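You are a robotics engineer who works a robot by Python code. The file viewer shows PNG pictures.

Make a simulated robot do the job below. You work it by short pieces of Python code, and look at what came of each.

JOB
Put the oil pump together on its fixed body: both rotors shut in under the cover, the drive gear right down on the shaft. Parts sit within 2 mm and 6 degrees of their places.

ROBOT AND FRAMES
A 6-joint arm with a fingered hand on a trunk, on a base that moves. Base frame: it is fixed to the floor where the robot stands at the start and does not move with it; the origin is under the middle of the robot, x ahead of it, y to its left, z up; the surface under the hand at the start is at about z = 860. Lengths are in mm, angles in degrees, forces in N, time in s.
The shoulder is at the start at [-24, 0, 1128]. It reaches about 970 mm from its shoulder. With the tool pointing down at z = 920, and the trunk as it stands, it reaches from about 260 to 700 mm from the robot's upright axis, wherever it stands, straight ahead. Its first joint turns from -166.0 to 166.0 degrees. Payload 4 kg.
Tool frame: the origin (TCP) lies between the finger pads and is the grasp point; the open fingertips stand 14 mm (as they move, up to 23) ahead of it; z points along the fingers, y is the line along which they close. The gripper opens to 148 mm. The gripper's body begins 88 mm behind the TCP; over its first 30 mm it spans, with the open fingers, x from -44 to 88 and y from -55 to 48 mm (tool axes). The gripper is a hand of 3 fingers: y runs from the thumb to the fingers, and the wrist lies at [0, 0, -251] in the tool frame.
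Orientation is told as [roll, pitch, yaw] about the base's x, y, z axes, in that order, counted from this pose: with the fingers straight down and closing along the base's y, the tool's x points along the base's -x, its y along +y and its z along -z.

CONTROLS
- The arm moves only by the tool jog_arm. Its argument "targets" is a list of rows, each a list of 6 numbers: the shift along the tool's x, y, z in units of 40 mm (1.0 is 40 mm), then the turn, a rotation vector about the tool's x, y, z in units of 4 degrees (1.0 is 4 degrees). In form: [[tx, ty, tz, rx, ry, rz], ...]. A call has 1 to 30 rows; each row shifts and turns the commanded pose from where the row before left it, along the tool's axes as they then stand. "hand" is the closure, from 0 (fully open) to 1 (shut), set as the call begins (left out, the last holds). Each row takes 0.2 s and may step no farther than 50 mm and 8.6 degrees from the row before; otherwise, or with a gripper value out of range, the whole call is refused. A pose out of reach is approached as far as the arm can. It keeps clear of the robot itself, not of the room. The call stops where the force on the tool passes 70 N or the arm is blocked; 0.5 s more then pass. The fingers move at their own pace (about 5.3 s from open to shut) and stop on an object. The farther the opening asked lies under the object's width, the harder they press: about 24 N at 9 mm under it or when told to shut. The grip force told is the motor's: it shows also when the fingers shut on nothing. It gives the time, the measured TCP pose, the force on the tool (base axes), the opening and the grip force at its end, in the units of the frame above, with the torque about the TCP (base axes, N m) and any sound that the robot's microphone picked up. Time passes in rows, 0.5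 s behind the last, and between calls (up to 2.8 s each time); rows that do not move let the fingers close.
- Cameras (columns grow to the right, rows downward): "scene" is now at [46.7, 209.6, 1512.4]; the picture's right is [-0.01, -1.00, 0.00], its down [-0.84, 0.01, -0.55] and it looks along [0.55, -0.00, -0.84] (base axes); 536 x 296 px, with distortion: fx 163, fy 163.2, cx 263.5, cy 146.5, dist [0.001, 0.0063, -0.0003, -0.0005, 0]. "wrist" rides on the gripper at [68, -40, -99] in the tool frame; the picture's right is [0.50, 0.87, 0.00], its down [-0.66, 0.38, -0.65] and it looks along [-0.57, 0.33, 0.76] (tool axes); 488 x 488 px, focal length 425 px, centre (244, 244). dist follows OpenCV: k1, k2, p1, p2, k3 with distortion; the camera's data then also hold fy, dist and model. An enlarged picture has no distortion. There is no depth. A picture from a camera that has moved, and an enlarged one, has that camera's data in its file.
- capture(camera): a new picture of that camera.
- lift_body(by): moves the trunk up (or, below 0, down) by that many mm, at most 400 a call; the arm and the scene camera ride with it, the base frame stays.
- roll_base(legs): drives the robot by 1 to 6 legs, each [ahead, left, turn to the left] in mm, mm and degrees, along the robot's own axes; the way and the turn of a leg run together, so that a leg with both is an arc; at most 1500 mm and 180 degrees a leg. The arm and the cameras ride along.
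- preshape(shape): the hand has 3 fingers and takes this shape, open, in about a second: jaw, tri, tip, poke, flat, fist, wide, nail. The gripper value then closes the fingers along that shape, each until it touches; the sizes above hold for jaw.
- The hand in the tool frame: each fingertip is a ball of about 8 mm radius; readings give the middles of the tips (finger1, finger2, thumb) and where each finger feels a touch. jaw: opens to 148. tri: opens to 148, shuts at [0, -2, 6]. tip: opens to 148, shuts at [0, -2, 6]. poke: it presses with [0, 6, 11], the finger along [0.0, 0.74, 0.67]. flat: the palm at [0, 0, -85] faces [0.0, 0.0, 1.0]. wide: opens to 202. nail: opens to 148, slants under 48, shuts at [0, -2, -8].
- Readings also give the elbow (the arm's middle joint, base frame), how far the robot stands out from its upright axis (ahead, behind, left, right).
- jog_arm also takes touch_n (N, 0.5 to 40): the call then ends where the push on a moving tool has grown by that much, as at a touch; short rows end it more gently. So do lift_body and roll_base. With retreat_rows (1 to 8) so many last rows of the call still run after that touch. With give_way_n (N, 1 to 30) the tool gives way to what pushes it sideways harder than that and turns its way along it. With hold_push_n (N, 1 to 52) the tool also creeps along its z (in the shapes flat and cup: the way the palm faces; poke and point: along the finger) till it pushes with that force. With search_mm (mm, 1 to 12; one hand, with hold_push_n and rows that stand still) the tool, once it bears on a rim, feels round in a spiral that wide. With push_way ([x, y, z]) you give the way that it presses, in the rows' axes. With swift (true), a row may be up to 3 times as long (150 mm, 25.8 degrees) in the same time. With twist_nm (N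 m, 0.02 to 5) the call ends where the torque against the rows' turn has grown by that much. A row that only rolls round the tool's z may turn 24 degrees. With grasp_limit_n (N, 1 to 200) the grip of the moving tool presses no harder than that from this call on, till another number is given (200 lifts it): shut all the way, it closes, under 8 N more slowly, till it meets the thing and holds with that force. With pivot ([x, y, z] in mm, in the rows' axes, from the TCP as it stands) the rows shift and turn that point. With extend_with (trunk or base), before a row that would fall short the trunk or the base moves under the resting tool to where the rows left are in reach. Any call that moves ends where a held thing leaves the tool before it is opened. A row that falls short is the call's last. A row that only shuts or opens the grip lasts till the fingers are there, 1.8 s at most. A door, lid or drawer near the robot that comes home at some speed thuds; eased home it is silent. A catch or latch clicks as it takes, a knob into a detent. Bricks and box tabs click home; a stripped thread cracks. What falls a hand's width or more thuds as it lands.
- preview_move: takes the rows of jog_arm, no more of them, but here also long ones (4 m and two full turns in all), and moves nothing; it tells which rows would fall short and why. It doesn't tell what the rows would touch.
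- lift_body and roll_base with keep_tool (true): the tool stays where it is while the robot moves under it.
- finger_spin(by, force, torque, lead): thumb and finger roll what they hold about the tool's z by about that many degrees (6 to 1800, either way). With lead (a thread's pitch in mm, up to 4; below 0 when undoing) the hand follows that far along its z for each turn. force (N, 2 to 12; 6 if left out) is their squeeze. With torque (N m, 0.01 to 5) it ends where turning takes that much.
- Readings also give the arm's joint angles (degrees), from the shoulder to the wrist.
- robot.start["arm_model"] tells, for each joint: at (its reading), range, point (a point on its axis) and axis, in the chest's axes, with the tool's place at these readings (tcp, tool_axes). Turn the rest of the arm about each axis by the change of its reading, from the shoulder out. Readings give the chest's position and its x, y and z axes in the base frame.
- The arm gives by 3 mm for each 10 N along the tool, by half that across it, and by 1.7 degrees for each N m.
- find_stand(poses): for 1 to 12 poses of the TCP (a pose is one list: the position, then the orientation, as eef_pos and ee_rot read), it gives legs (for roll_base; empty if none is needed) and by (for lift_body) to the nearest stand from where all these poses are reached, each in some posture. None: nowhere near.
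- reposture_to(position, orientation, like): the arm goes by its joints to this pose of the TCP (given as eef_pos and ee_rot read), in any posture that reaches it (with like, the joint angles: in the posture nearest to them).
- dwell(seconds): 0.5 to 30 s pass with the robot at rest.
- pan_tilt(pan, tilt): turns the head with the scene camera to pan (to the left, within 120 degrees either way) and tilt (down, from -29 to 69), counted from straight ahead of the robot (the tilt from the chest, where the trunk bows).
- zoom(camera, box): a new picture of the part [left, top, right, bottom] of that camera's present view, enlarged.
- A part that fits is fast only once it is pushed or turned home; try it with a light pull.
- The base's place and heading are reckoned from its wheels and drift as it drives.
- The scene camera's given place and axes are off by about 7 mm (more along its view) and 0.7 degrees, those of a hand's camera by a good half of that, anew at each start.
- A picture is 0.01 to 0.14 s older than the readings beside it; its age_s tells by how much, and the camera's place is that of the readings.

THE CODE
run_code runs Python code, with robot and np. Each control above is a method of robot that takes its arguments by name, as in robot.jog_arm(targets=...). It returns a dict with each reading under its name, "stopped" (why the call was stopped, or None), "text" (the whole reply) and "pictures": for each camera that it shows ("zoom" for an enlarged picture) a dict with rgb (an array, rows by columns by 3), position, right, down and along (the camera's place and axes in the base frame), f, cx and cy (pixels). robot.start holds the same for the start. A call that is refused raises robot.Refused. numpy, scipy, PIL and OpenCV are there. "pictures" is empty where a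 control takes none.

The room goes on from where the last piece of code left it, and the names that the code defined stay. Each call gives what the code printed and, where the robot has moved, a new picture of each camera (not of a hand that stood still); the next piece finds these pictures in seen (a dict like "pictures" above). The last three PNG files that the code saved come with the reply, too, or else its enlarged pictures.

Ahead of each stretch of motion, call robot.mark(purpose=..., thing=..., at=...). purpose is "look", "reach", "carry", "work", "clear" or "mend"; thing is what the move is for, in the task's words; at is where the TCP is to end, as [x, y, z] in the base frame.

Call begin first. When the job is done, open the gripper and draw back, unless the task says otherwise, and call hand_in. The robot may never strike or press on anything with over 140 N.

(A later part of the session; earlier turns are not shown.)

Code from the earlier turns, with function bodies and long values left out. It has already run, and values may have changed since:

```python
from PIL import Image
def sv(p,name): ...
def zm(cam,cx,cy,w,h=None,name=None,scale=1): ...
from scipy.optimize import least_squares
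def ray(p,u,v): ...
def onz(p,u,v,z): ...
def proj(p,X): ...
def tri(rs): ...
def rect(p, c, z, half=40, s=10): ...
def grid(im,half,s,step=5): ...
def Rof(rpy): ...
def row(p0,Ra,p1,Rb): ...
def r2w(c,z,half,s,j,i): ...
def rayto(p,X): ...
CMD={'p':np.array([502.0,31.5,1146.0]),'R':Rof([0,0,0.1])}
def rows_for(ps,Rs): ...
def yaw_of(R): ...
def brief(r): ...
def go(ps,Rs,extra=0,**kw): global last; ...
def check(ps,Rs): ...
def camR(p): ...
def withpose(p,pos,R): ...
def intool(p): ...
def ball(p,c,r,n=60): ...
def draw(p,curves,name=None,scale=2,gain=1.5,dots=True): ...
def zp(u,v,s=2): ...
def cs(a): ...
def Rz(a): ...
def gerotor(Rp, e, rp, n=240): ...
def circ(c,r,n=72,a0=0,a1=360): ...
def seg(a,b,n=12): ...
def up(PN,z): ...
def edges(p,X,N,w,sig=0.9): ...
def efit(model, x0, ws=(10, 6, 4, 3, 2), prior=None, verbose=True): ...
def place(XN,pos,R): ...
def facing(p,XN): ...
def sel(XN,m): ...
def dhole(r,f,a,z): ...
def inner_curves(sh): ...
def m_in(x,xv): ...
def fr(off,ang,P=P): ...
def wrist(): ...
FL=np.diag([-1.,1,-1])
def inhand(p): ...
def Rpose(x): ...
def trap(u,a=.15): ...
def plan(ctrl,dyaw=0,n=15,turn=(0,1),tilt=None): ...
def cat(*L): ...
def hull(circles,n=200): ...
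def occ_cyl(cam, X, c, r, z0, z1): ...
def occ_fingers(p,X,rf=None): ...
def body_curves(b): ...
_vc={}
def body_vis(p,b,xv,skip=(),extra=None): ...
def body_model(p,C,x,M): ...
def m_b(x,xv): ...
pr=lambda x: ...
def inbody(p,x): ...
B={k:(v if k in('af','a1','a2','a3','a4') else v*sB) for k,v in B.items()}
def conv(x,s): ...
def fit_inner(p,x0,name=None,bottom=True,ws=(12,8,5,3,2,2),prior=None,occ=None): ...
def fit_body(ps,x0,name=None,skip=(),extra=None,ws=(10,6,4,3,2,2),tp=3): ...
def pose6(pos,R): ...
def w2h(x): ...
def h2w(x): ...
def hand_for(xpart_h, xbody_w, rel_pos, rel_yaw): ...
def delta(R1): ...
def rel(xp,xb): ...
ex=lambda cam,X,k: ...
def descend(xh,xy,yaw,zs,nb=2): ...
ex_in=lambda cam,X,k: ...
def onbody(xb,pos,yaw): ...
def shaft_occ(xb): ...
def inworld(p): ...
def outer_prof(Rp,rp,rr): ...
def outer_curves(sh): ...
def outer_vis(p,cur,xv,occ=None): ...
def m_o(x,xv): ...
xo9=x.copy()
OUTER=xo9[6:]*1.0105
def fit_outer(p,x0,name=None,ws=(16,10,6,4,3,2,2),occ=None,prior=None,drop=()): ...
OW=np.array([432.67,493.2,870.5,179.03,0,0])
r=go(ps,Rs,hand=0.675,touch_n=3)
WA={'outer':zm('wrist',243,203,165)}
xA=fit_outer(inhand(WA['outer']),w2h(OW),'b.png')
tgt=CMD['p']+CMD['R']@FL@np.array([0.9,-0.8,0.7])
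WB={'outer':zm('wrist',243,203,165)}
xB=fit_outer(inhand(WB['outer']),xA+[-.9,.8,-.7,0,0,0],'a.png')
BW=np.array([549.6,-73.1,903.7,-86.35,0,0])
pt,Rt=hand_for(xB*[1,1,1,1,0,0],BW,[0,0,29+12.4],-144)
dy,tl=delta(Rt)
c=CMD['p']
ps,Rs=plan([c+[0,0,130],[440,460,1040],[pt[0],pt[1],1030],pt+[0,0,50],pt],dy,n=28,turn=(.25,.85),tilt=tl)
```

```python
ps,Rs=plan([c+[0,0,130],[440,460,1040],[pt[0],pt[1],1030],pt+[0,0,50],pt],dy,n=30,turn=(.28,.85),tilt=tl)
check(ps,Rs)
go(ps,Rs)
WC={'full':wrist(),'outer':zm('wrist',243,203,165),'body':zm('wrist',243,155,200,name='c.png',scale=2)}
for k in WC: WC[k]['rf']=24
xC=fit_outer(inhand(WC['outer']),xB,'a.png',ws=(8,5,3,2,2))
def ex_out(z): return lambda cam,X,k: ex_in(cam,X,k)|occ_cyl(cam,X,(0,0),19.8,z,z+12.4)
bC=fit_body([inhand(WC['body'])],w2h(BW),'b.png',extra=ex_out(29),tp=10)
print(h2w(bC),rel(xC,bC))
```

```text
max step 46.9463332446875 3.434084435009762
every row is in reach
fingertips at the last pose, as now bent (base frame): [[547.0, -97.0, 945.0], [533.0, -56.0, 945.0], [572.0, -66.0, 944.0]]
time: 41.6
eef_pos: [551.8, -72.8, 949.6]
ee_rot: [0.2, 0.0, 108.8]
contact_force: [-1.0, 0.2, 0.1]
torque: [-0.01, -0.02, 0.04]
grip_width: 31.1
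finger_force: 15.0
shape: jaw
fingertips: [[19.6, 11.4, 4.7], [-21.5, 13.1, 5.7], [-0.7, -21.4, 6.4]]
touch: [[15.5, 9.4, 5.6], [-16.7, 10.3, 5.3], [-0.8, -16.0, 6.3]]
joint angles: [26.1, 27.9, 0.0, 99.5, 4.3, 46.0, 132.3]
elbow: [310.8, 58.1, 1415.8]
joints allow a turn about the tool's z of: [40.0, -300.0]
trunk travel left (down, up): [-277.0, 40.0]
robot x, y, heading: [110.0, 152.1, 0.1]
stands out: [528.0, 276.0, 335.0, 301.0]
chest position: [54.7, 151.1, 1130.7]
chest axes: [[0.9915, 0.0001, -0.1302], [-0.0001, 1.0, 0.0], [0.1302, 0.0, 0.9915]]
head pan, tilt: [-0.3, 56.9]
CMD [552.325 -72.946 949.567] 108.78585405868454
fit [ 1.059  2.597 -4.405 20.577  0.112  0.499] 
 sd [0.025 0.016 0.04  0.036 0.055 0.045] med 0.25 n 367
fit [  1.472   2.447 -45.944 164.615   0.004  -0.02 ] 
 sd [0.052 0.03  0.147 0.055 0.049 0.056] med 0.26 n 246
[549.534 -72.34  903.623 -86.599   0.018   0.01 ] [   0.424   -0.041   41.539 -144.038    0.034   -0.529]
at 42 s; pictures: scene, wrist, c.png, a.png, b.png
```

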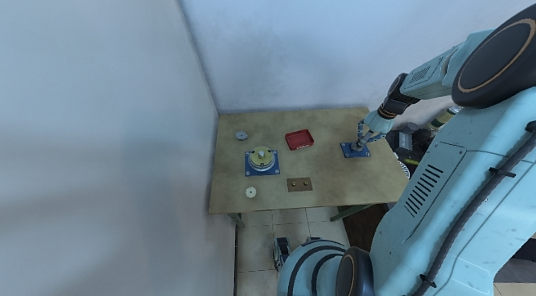

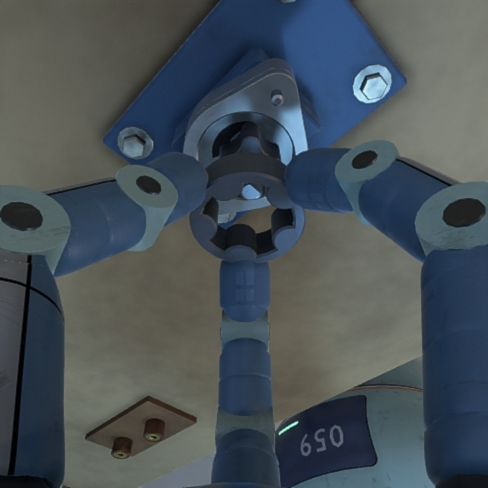

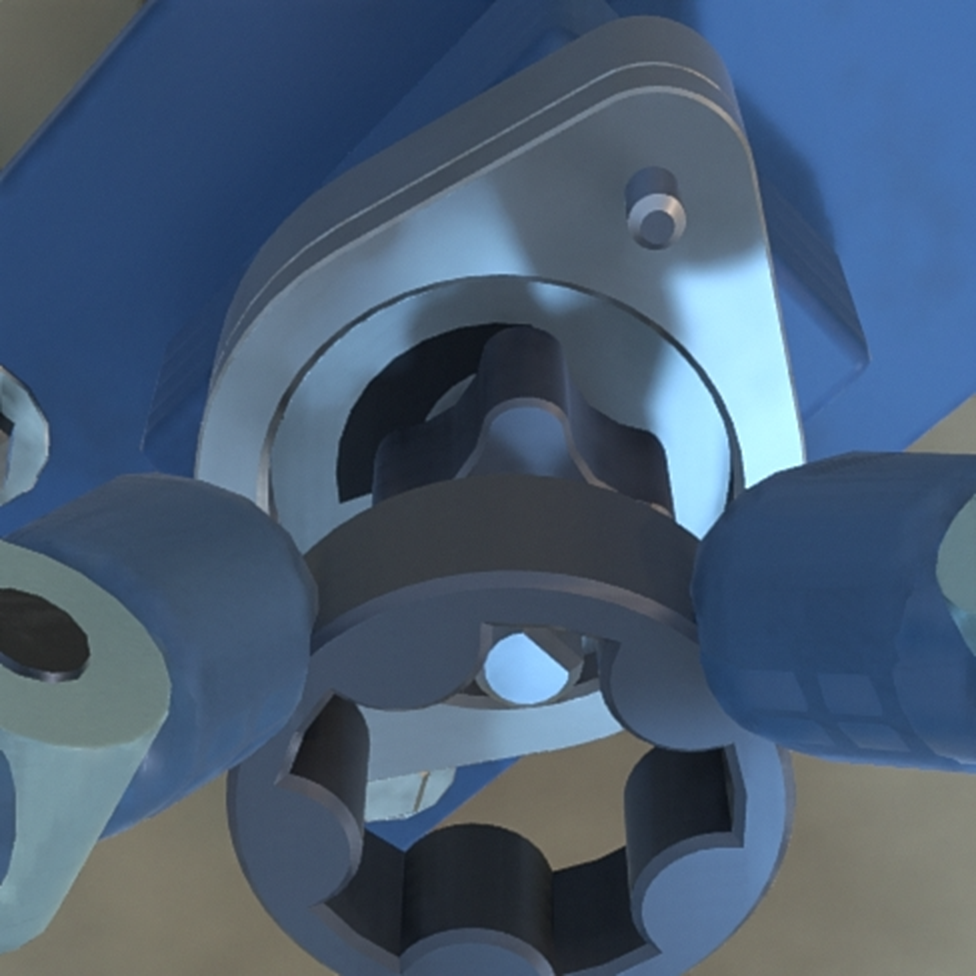

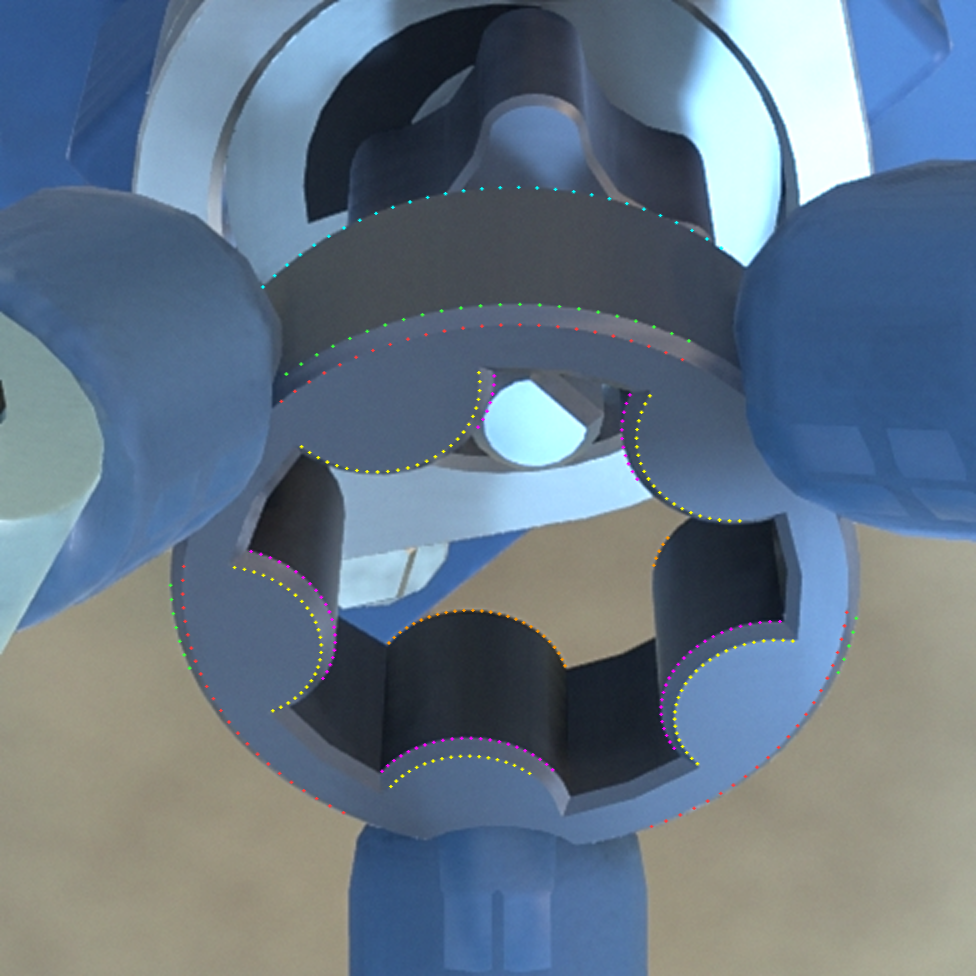

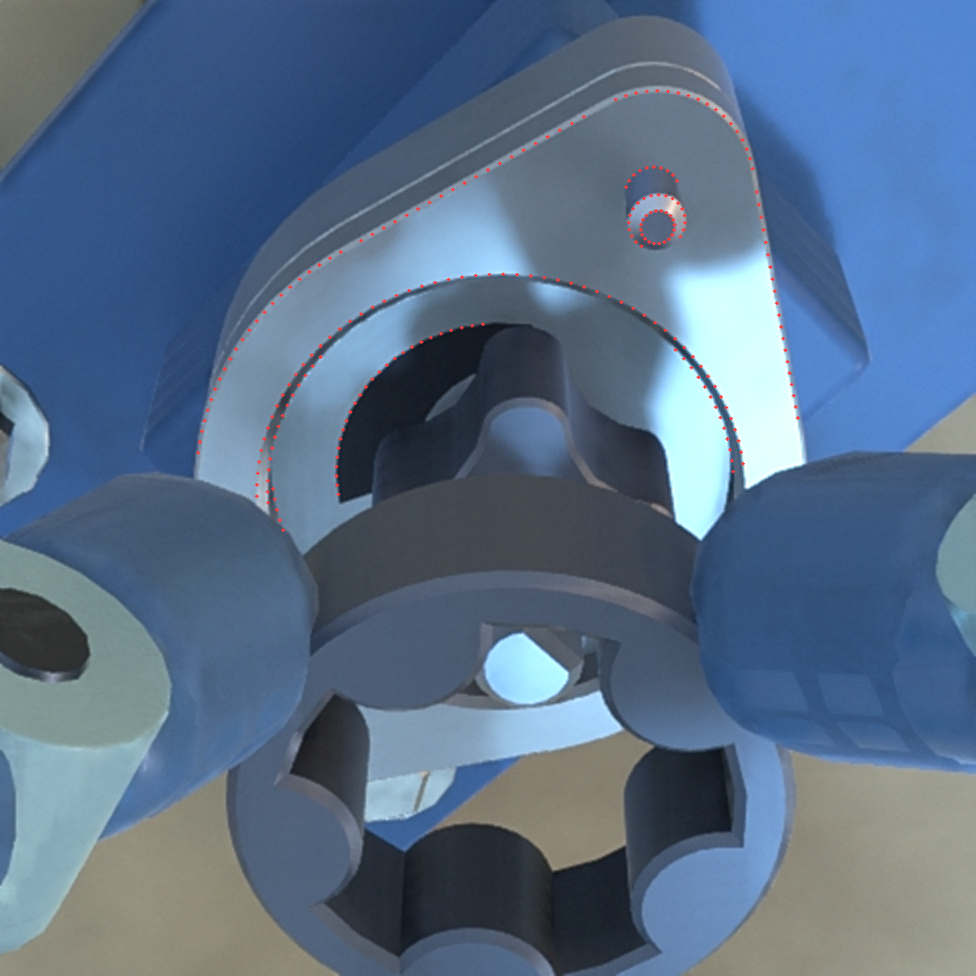

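```python
WC['plate']=zm('wrist',255,160,320);WC['bl']=zm('wrist',135,142,80);WC['br']=zm('wrist',372,83,80)
for k in WC: WC[k]['rf']=24
BW=h2w(bC);BW[4:]=0
xh=(xC*2+xB)/3;xh[:3]=xC[:3]
ps,Rs=descend(xh,(0,0),-144,np.array([26,21,16,12,10,9.3])+12.4)
go(ps,Rs,touch_n=3)
WD={'outer':zm('wrist',246,205,150),'body':zm('wrist',246,165,210)}
for k in WD: WD[k]['rf']=24
def ex_out(z): return lambda cam,X,k: (ex_in(cam,X,k)|occ_cyl(cam,X,(0,0),19.5,z,z+12.4))&(k not in('st','st2'))
bD=fit_body([inhand(WD['body']),inhand(WD['outer'])],w2h(BW),'b.png',extra=ex_out(9.3),tp=10)
xD=fit_outer(inhand(WD['outer']),xC,'a.png',ws=(8,5,3,2,2),occ=shaft_occ(bD))
print(h2w(bD),rel(xD,bD))
```

```text
time: 43.1
eef_pos: [551.2, -72.5, 930.4]
ee_rot: [0.0, -0.5, 108.9]
contact_force: [-1.3, 0.3, -0.6]
torque: [0.01, 0.0, 0.01]
grip_width: 32.3
finger_force: 14.4
shape: jaw
fingertips: [[19.6, 11.4, 4.7], [-20.8, 13.1, 4.8], [0.2, -21.2, 5.0]]
touch: [[15.5, 9.9, 5.6], [-17.0, 10.6, 5.0], [-1.0, -15.5, 4.5]]
joint angles: [26.2, 30.0, 0.0, 99.8, 5.1, 43.9, 131.5]
elbow: [318.4, 53.8, 1407.6]
joints allow a turn about the tool's z of: [40.0, -300.0]
trunk travel left (down, up): [-277.0, 40.0]
robot x, y, heading: [110.0, 152.1, 0.1]
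stands out: [529.0, 276.0, 335.0, 302.0]
chest position: [54.8, 151.1, 1130.7]
chest axes: [[0.9915, 0.0001, -0.1302], [-0.0001, 1.0, 0.0], [0.1302, 0.0, 0.9915]]
head pan, tilt: [-0.3, 56.9]
CMD [552.34  -72.533 929.722] 108.72818384627745
fit [  1.165   2.588 -25.794 164.723  -0.106   0.319] 
 sd [0.03  0.02  0.065 0.05  0.049 0.044] med 0.26 n 431
fit [ 0.85   2.373 -4.253 20.786 -0.049  0.233] 
 sd [0.023 0.014 0.036 0.033 0.049 0.051] med 0.24 n 357
[549.476 -72.127 903.934 -86.549   0.029  -0.115] [   0.352    0.36    21.538 -143.937   -0.078    0.068]
at 43 s; pictures: scene, wrist, b.png, a.png
```

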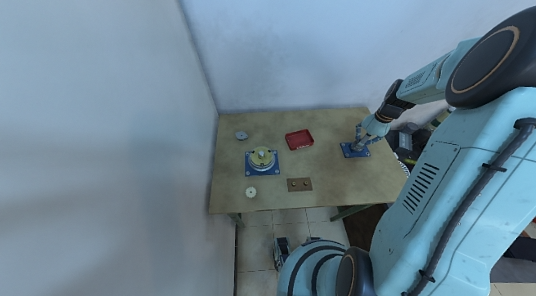

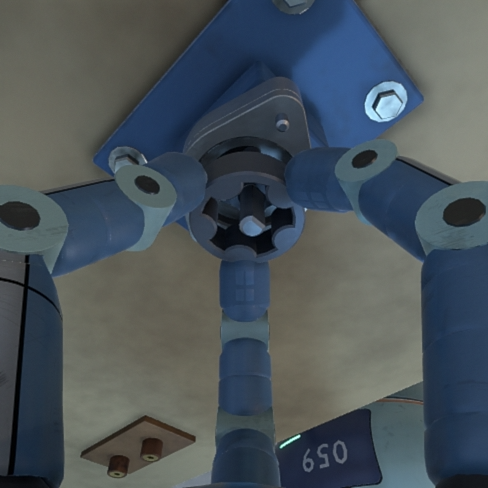

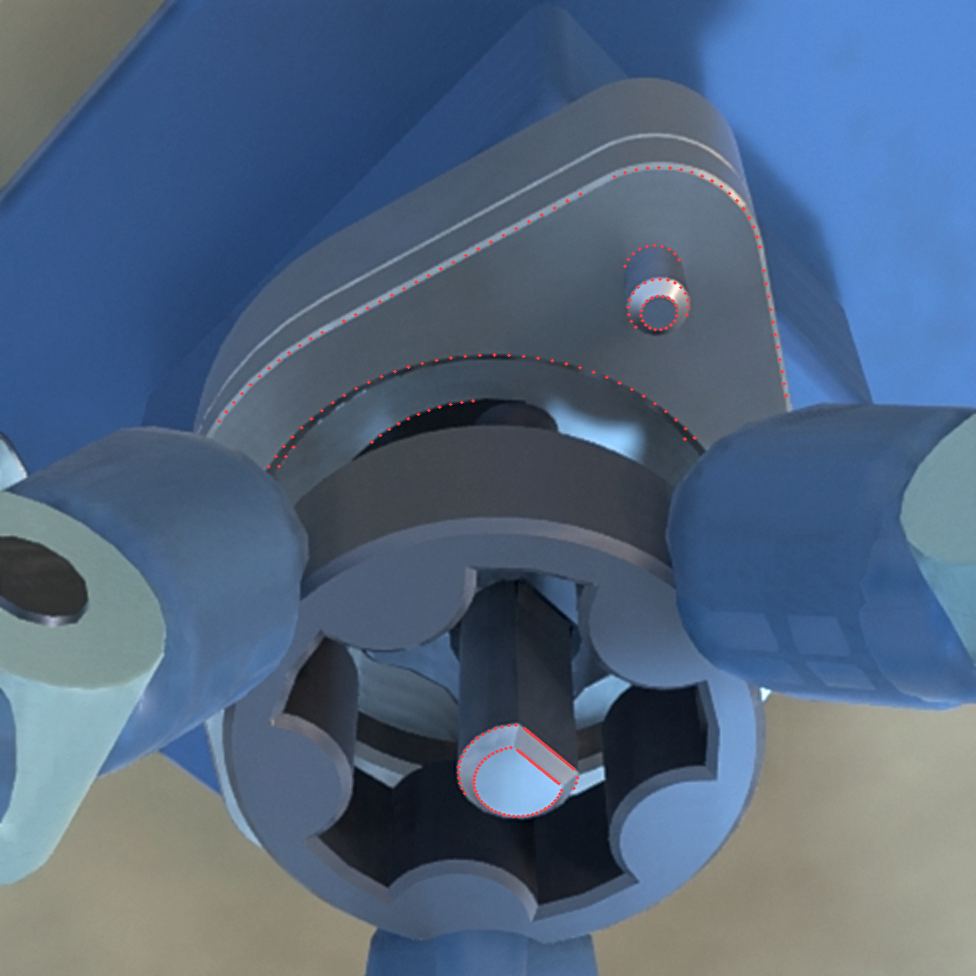

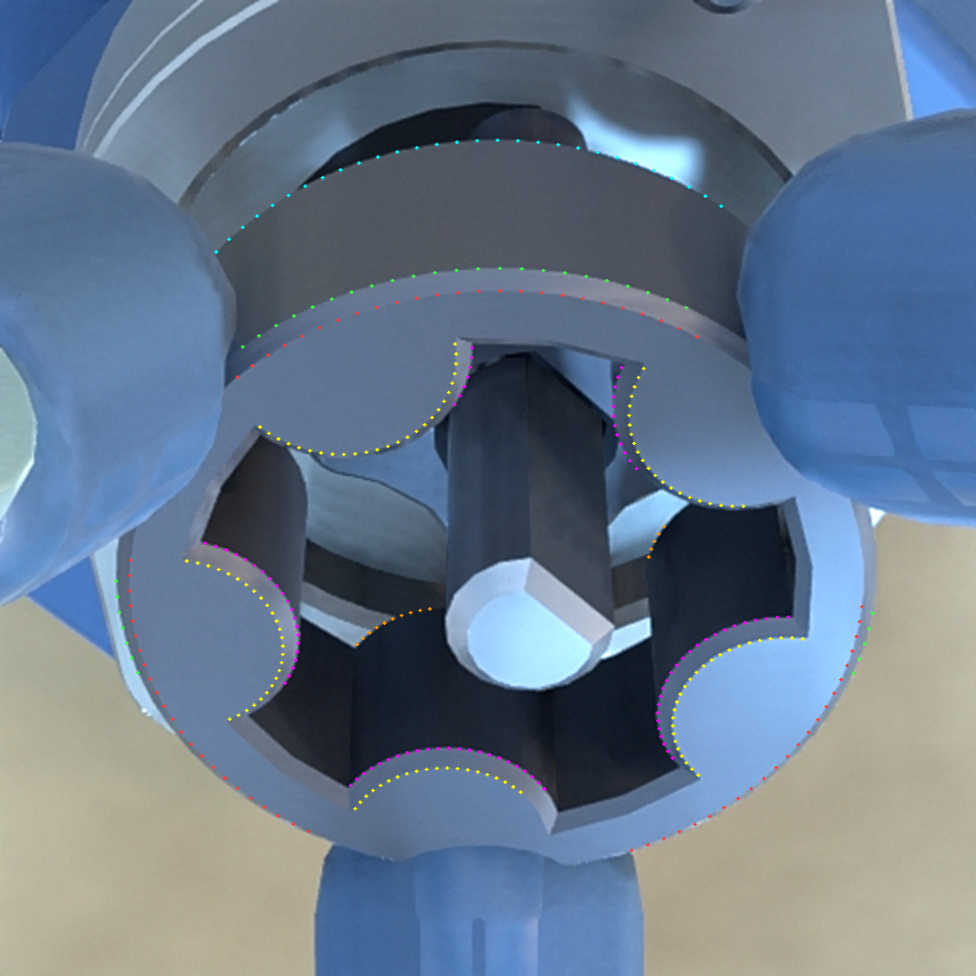

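```python
BW=h2w(bD)
ps,Rs=descend(xD,(0,0),-144,np.array([8.6,7.9,7.2,6.4,5.2,3.8,2.4,1.3,.5,-.2,-.9,-1.6,-2.3,-3,-3.6,-4.2])+12.4,nb=1)
print(ps[0],ps[-1])
r=go(ps,Rs,touch_n=6)
WE={'outer':zm('wrist',246,205,150),'body':zm('wrist',246,180,220)}
for k in WE: WE[k]['rf']=24
if r['stopped']: CMD['p'][2]=(r['eef_pos'][2]+WE['outer']['position'][2]-99.3)/2
bE=fit_body([inhand(WE['body']),inhand(WE['outer'])],w2h(BW),'b.png',extra=ex_out(-1),tp=10,ws=(14,10,6,4,3,2,2))
xE=fit_outer(inhand(WE['outer']),xD,'a.png',ws=(8,5,3,2,2),occ=shaft_occ(bE),drop=(4,5))
print(h2w(bE),rel(xE,bE))
```

```text
[551.955 -72.201 929.187] [551.98  -72.194 916.387]
time: 47.0
eef_pos: [551.2, -72.3, 919.8]
ee_rot: [-0.1, -0.3, 108.8]
contact_force: [0.1, -0.6, 0.6]
torque: [-0.05, -0.02, -0.01]
grip_width: 33.0
finger_force: 14.9
shape: jaw
fingertips: [[19.6, 11.4, 4.7], [-22.1, 11.8, 4.8], [-0.4, -20.7, 5.4]]
touch: [[16.3, 10.1, 5.4], [-17.0, 10.2, 5.5], [-1.1, -17.2, 5.6]]
joint angles: [26.1, 30.9, 0.0, 100.1, 5.1, 42.6, 131.5]
elbow: [326.5, 51.0, 1401.0]
joints allow a turn about the tool's z of: [40.0, -300.0]
trunk travel left (down, up): [-277.0, 40.0]
robot x, y, heading: [110.0, 152.1, 0.1]
stands out: [528.0, 277.0, 335.0, 301.0]
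chest position: [54.7, 151.0, 1130.7]
chest axes: [[0.9915, 0.0001, -0.1302], [-0.0001, 1.0, 0.0001], [0.1302, -0.0001, 0.9915]]
head pan, tilt: [-0.3, 56.9]
stopped in row 16: the force on the tool changed by as much as was asked; the commanded pose now lies on the row's line, as far along as the tool got
CMD [551.98  -72.194 916.387] 108.66526151057889
fit [  0.768   2.818 -16.137 164.735  -0.034   0.318] 
 sd [0.022 0.014 0.033 0.025 0.032 0.022] med 0.26 n 522
fit [ 0.885  2.13  -3.93  19.739  1.032 -0.064] 
 sd [0.034 0.021 0.051 0.037 0.061 0.071] med 0.22 n 296
[549.063 -72.303 903.412 -86.6    -0.057  -0.128] [  -0.23     0.658   12.208 -144.993   -1.129    0.088]
at 47 s; pictures: scene, wrist, b.png, a.png
```

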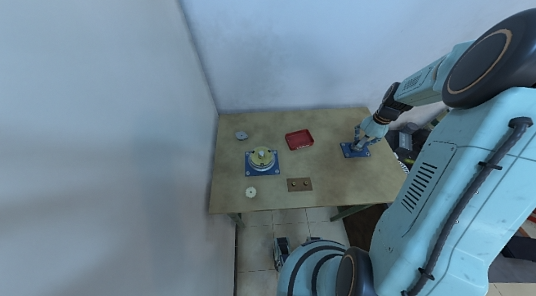

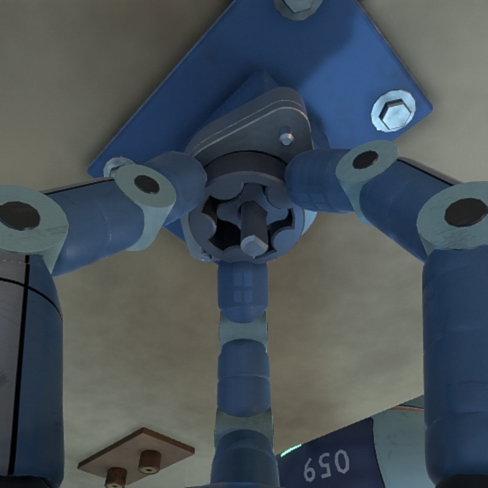

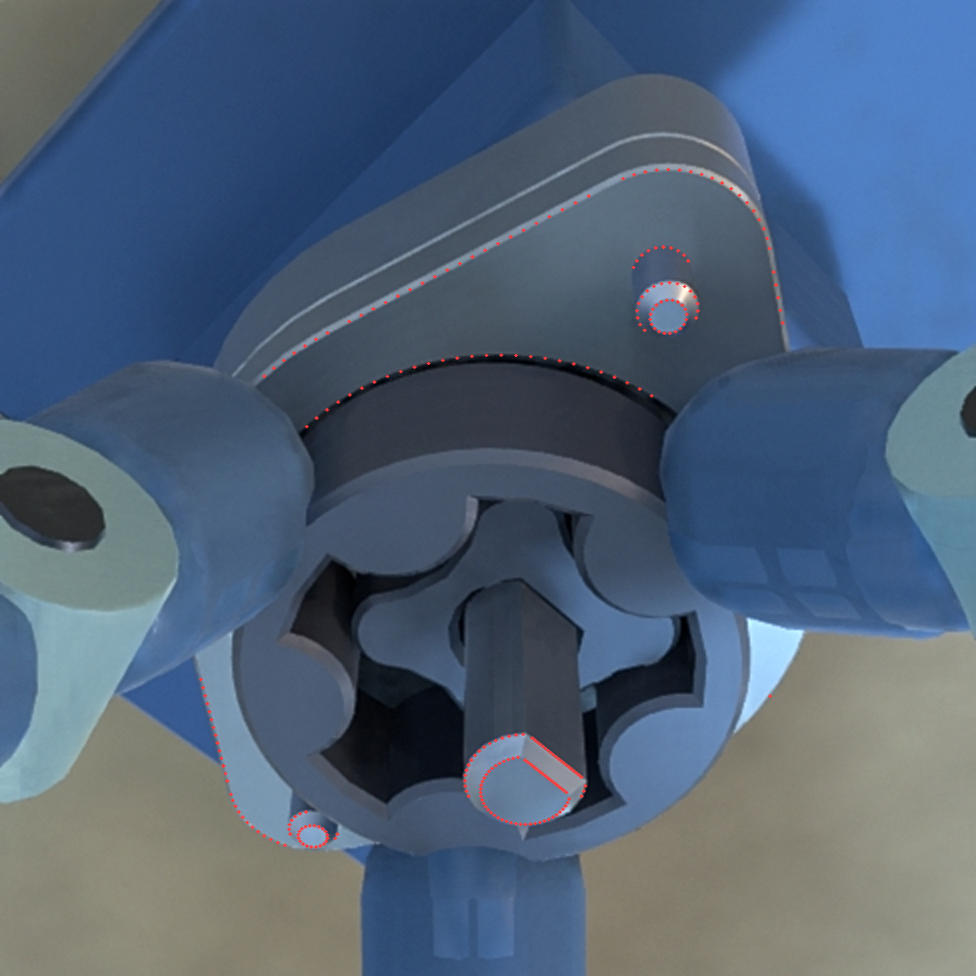

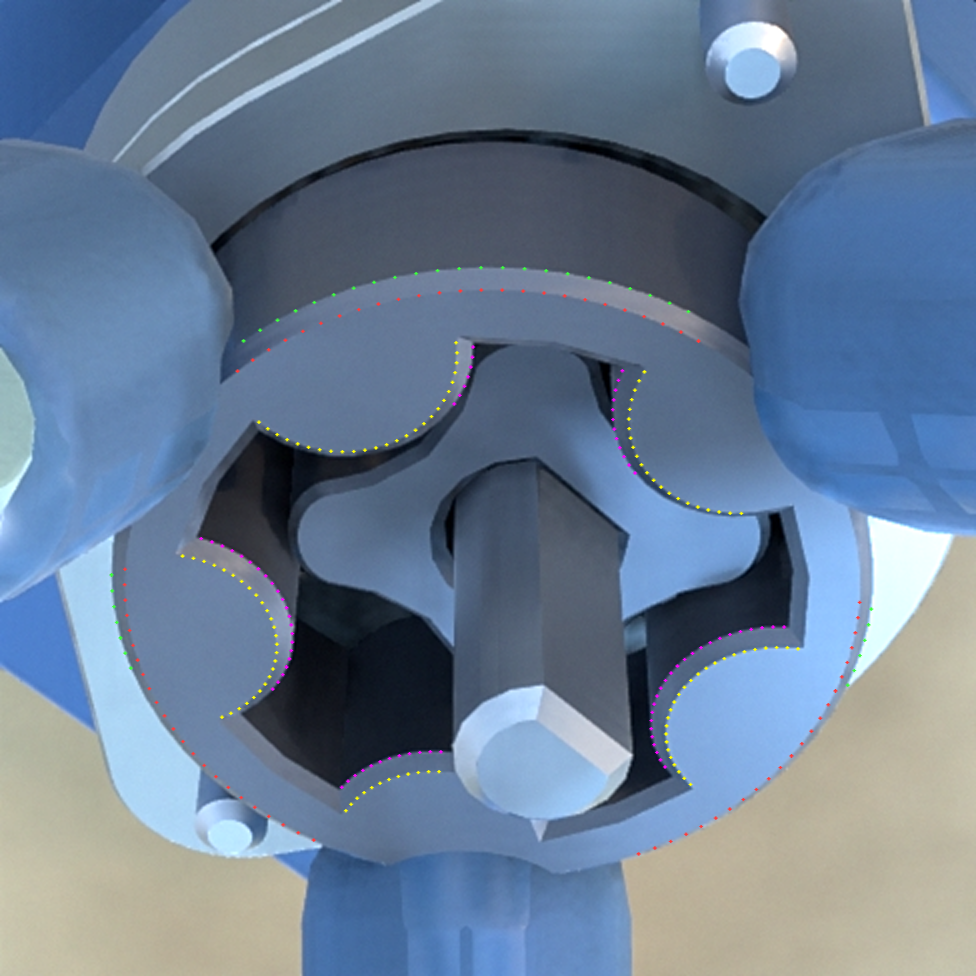

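```python
tgt=CMD['p']+Rz(-86.5)@np.array([.25,-.5,0])
robot.mark(purpose='clear',thing='outer rotor',at=(tgt+[0,0,52]).tolist())
go([tgt],[CMD['R']],extra=2,hand=0.66)
WF={'outer':zm('wrist',246,195,160),'body':zm('wrist',246,180,220)}
for k in WF: WF[k]['rf']=33
bF=fit_body([inhand(WF['body']),inhand(WF['outer'])],bE,'b.png',extra=ex_out(-4.8),tp=10,ws=(14,10,6,4,3,2,2))
xF=fit_outer(inhand(WF['outer']),onbody(bF,[0,0,7.6],-144),'a.png',ws=(8,5,3,2,2),occ=shaft_occ(bF),drop=(4,5))
print(h2w(bF),rel(xF,bF))
```

```text
time: 48.4
eef_pos: [550.1, -72.7, 920.1]
ee_rot: [0.0, -0.4, 108.8]
contact_force: [-0.5, -0.5, -0.9]
mean force: [-0.11, 0.08, -0.15]
torque: [0.0, -0.04, 0.0]
grip_width: 50.7
finger_force: 0.0
shape: jaw
fingertips: [[28.8, 16.6, 6.0], [-29.4, 17.5, 6.3], [-0.1, -33.4, 5.6]]
joint angles: [26.1, 30.8, 0.0, 100.3, 5.3, 42.6, 131.4]
elbow: [325.0, 51.0, 1399.9]
joints allow a turn about the tool's z of: [40.0, -300.0]
trunk travel left (down, up): [-277.0, 40.0]
robot x, y, heading: [110.0, 152.1, 0.1]
stands out: [527.0, 276.0, 335.0, 301.0]
chest position: [54.7, 151.1, 1130.7]
chest axes: [[0.9915, 0.0001, -0.1302], [-0.0001, 1.0, 0.0], [0.1302, 0.0, 0.9915]]
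head pan, tilt: [-0.3, 56.9]
CMD [551.497 -72.474 919.55 ] 108.66526151057889
fit [  0.139   1.847 -16.311 164.719  -0.051   0.398] 
 sd [0.018 0.01  0.026 0.022 0.024 0.018] med 0.25 n 704
fit [ 0.011  1.58  -8.096 18.901 -0.036  0.336] 
 sd [0.027 0.017 0.045 0.038 0.065 0.068] med 0.24 n 368
[549.7   -72.867 903.237 -86.616  -0.127  -0.171] [   0.106    0.314    8.214 -145.818   -0.031    0.056]
at 48 s; pictures: scene, wrist, b.png, a.png
```

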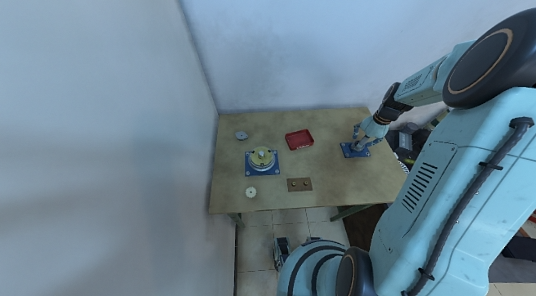

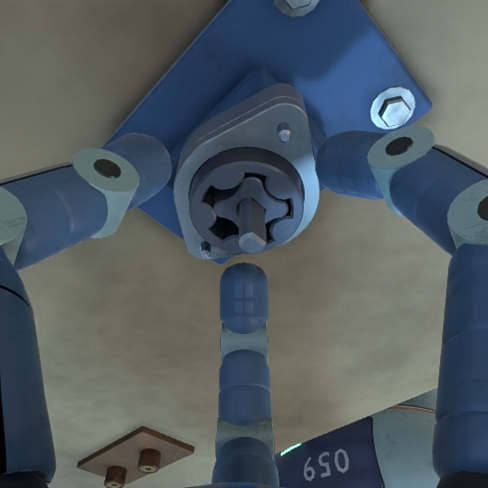

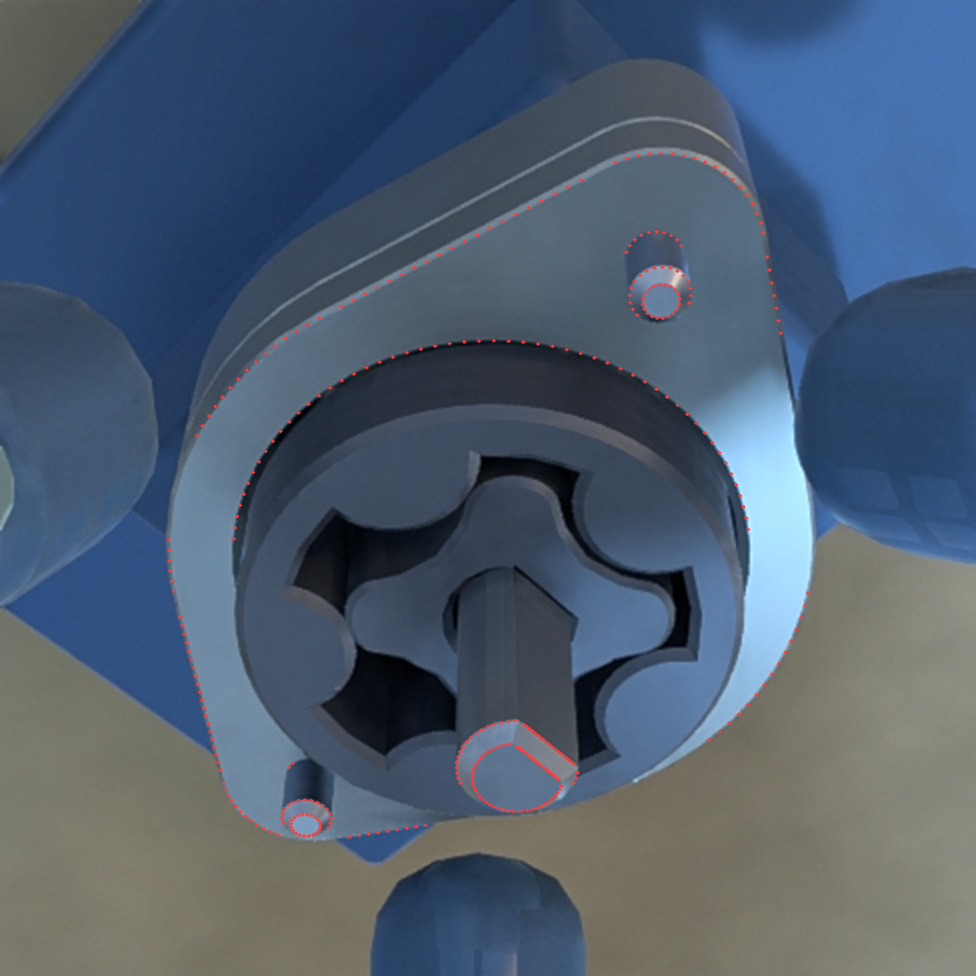

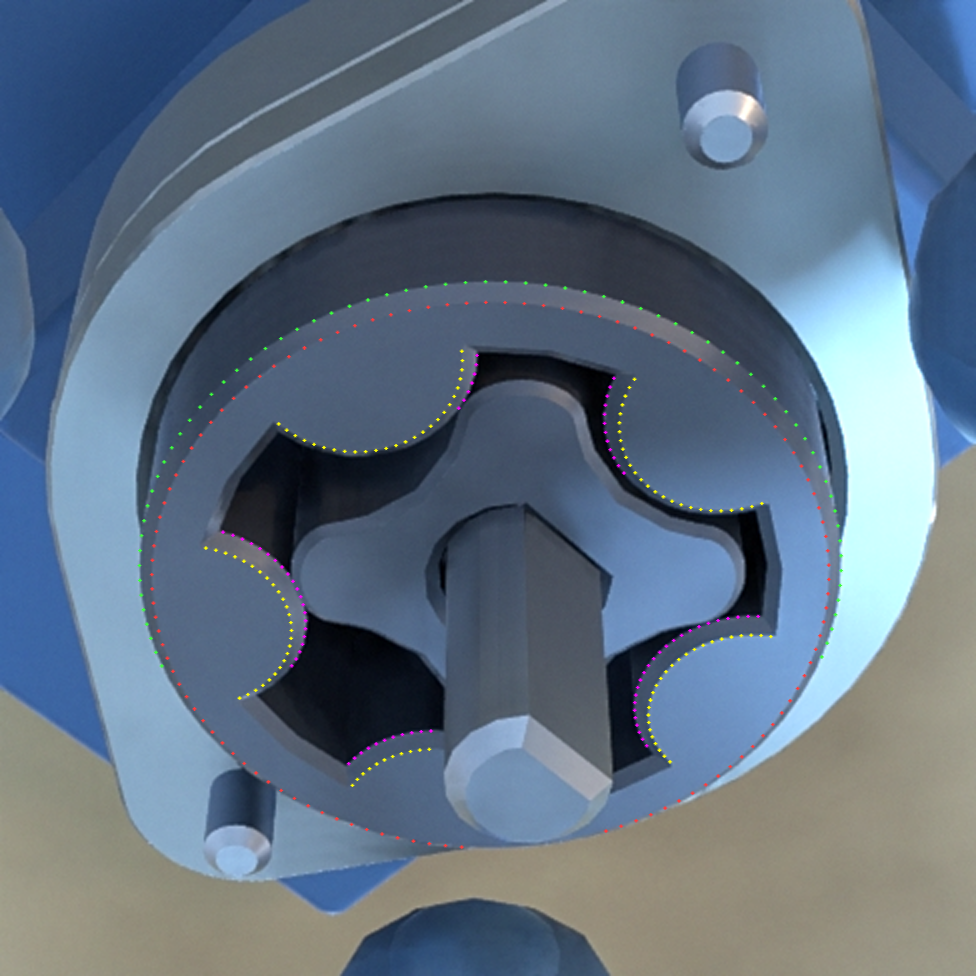

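```python
WF['br']=zm('wrist',392,110,85);WF['plate']=zm('wrist',258,178,356)
for k in WF: WF[k]['rf']=33
xi=fit_inner(inhand(WF['outer']),onbody(bF,[B['e'],0,7.7],0),occ=shaft_occ(bF),bottom=False,ws=(4,3,2,2));print(rel(xi,bF))
c=CMD['p'];pt=np.array([633,464,915.])
dy,tl=delta(Rof([0,0,-173.3]));print(dy,tl)
ps,Rs=plan([c+[0,0,70],c+[0,10,100],[625,440,1020],pt+[0,0,70],pt],dy,n=29,turn=(.2,.85),tilt=tl)
print(np.array(ps).round(0).tolist());check(ps,Rs)
robot.mark(purpose='reach',thing='cover',at=[633,464,875])
go(ps,Rs,hand=0.555)
WG={'full':wrist(),'cover':zm('wrist',244,150,205,name='a.png',scale=2)}
for k in WG: WG[k]['rf']=41
Image.fromarray(grid(rect(inworld(WG['cover']),(633,464),871,40,12),40,12,5)).save('b.png')
```

```text
fit [ -1.879   2.177  -7.821 164.626   0.068   0.27 ] 
 sd [0.055 0.037 0.097 0.066 0.124 0.147] med 0.25 n 334
[ 2.088  0.237  8.476 -0.093 -0.149  0.092]
78.03487430369535 [np.float64(-0.04327928864320155), np.float64(-0.22965545518283786), 0]
[[551.0, -72.0, 924.0], [552.0, -72.0, 931.0], [552.0, -71.0, 938.0], [552.0, -69.0, 946.0], [552.0, -66.0, 954.0], [553.0, -59.0, 962.0], [555.0, -48.0, 970.0], [557.0, -33.0, 978.0], [560.0, -12.0, 985.0], [564.0, 14.0, 991.0], [568.0, 47.0, 996.0], [574.0, 84.0, 999.0], [580.0, 125.0, 1002.0], [586.0, 169.0, 1003.0], [593.0, 214.0, 1003.0], [600.0, 258.0, 1001.0], [606.0, 300.0, 998.0], [612.0, 338.0, 994.0], [617.0, 371.0, 988.0], [622.0, 399.0, 982.0], [625.0, 420.0, 975.0], [628.0, 437.0, 967.0], [630.0, 448.0, 958.0], [631.0, 456.0, 950.0], [632.0, 460.0, 941.0], [633.0, 463.0, 933.0], [633.0, 464.0, 926.0], [633.0, 464.0, 920.0], [633.0, 464.0, 915.0]]
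max step 45.4189043614954 4.870352568582269
every row is in reach
fingertips at the last pose, as now bent (base frame): [[665.0, 450.0, 908.0], [607.0, 444.0, 908.0], [630.0, 497.0, 908.0]]
time: 54.5
eef_pos: [633.9, 464.8, 914.0]
ee_rot: [0.2, -0.1, -173.7]
contact_force: [0.0, 0.0, -1.0]
torque: [0.01, 0.05, 0.02]
grip_width: 65.9
finger_force: 0.0
shape: jaw
fingertips: [[34.5, 19.8, 6.2], [-35.6, 20.6, 5.5], [-0.7, -41.0, 6.8]]
joint angles: [-30.2, 46.8, 0.0, 69.7, -4.7, 57.3, 116.2]
elbow: [370.7, 299.6, 1323.4]
joints allow a turn about the tool's z of: [50.0, -280.0]
trunk travel left (down, up): [-277.0, 40.0]
robot x, y, heading: [110.0, 152.1, 0.1]
stands out: [616.0, 276.0, 390.0, 260.0]
chest position: [54.8, 151.2, 1130.7]
chest axes: [[0.9915, 0.0001, -0.1302], [-0.0001, 1.0, 0.0], [0.1302, 0.0, 0.9915]]
head pan, tilt: [-0.3, 56.9]
CMD [633. 464. 915.] -173.3
at 55 s; pictures: scene, wrist, a.png, b.png
```

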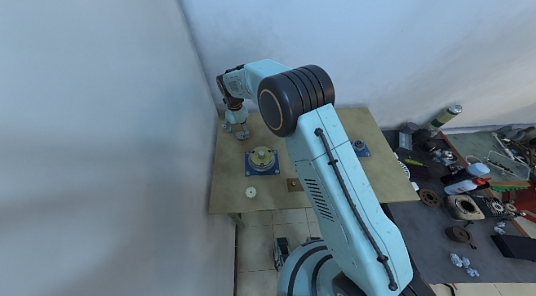

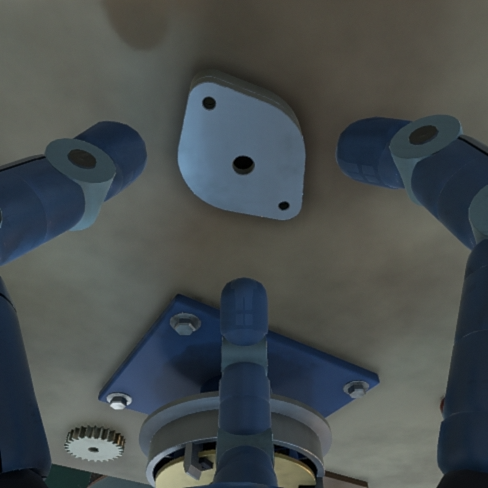

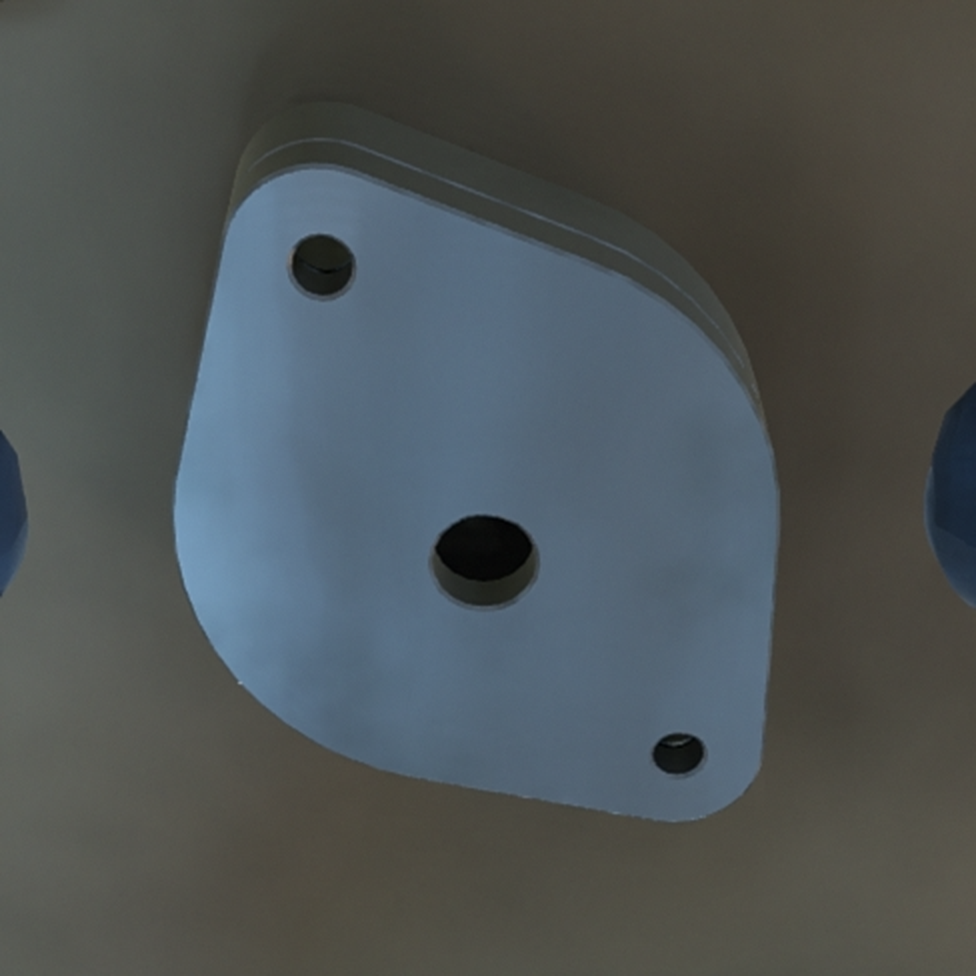

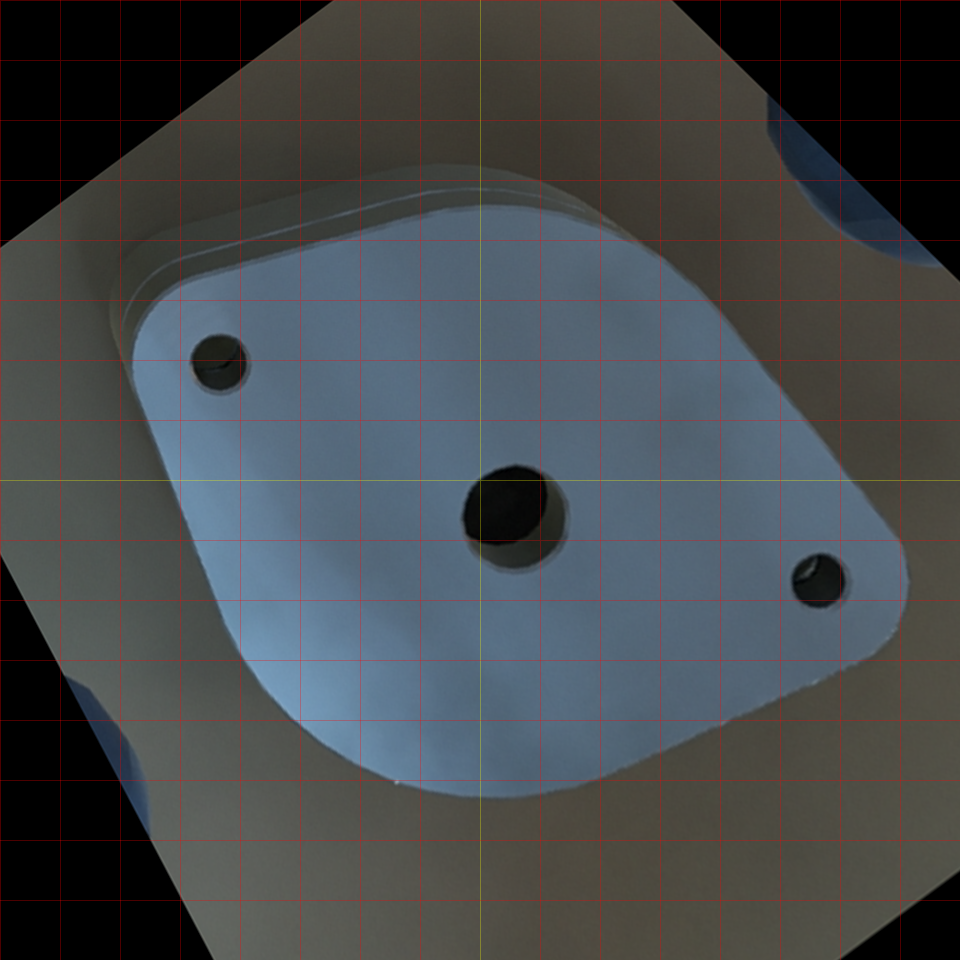

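```python
D1=np.array([B['d1x'],B['d1y']]);D2=np.array([B['d2x'],B['d2y']])
def cover_curves(sh):
    ro,re,c,rd,rs,ch,H,sx,sy=sh
    hl=lambda d:hull([(np.zeros(2),ro+d),(D1,re+d),(D2,re+d)])
    ho=lambda d:cat(circ(D1,rd+d,30),circ(D2,rd+d,30),circ((sx,sy),rs+d,48))
    return [up(hl(-c),0),up(hl(0),-c),up(ho(ch),0),up(ho(0),-ch),up(hl(0),-H)]
def gen_vis(p,cur,xv,occ=None):
    V=[place(c,xv[:3],Rpose(xv)) for c in cur];F=[facing(p,v) for v in V]
    K=[F[0]<2,F[1]>.1,F[2]<2,F[3]<-.1,F[4]>.15]
    return [k&~occ_fingers(p,v[0])&(True if occ is None else ~occ(p,v[0])) for k,v in zip(K,V)]
WG['c1']=zm('wrist',228,115,100);WG['c2']=zm('wrist',258,178,100)
PS=[inworld(WG[k]) for k in('cover','c1','c2')]
def m_c(x,xv):
    out=[];cur=cover_curves(x[6:])
    for p in PS:
        key=(id(p),'c',tuple(xv))
        if key not in _vc:_vc[key]=gen_vis(p,cover_curves(xv[6:]),xv[:6])
        out+=[(p,)+sel(place(c,x[:3],Rpose(x)),k) for c,k in zip(cur,_vc[key]) if k.any()]
    return out
s0=r2w((633,464),871,40,12,516,519);o=s0[:2]-2.19*cs(-126)
x=efit(m_c,[*o,871,-126,0,0,24.8,7.7,.3,2.2,4.2,.3,12,2.19,0],ws=(6,4,3,2,2),prior=lambda x:[x[4]*3,x[5]*3])
draw(PS[0],[c[1] for c in m_c(x,x) if c[0] is PS[0]],'a.png');draw(PS[1],[c[1] for c in m_c(x,x) if c[0] is PS[1]],'b.png')
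CW=x[:6].copy();COVER=x[6:].copy()
P=cover_curves(COVER)[1][0][:,:2]
from scipy.spatial import ConvexHull
eq=ConvexHull(P).equations
def frad(c,a,r=8): d=cs(a);k=eq[:,:2]@d;m=k>0.05;return ((r-eq[m,2]-eq[m,:2]@c)/k[m]).min()
so=least_squares(lambda c:np.diff([frad(c,103.5+120*k) for k in range(3)]),[0.1,0.1]);print(so.x,frad(so.x,103.5));GC=so.x
```

```text
fit [ 631.529  463.126  871.52  -126.043   -0.004    1.065   24.42     7.418    0.008    2.251    4.227   -0.001   13.685    2.263   -0.047] 
 sd [0.051 0.035 0.118 0.031 0.089 0.073 0.018 0.015 0.007 0.009 0.008 0.008 0.069 0.013 0.01 ] med 0.25 n 826
[ 0.127 -0.526] 32.963062576023184
at 55 s; pictures: a.png, b.png
```

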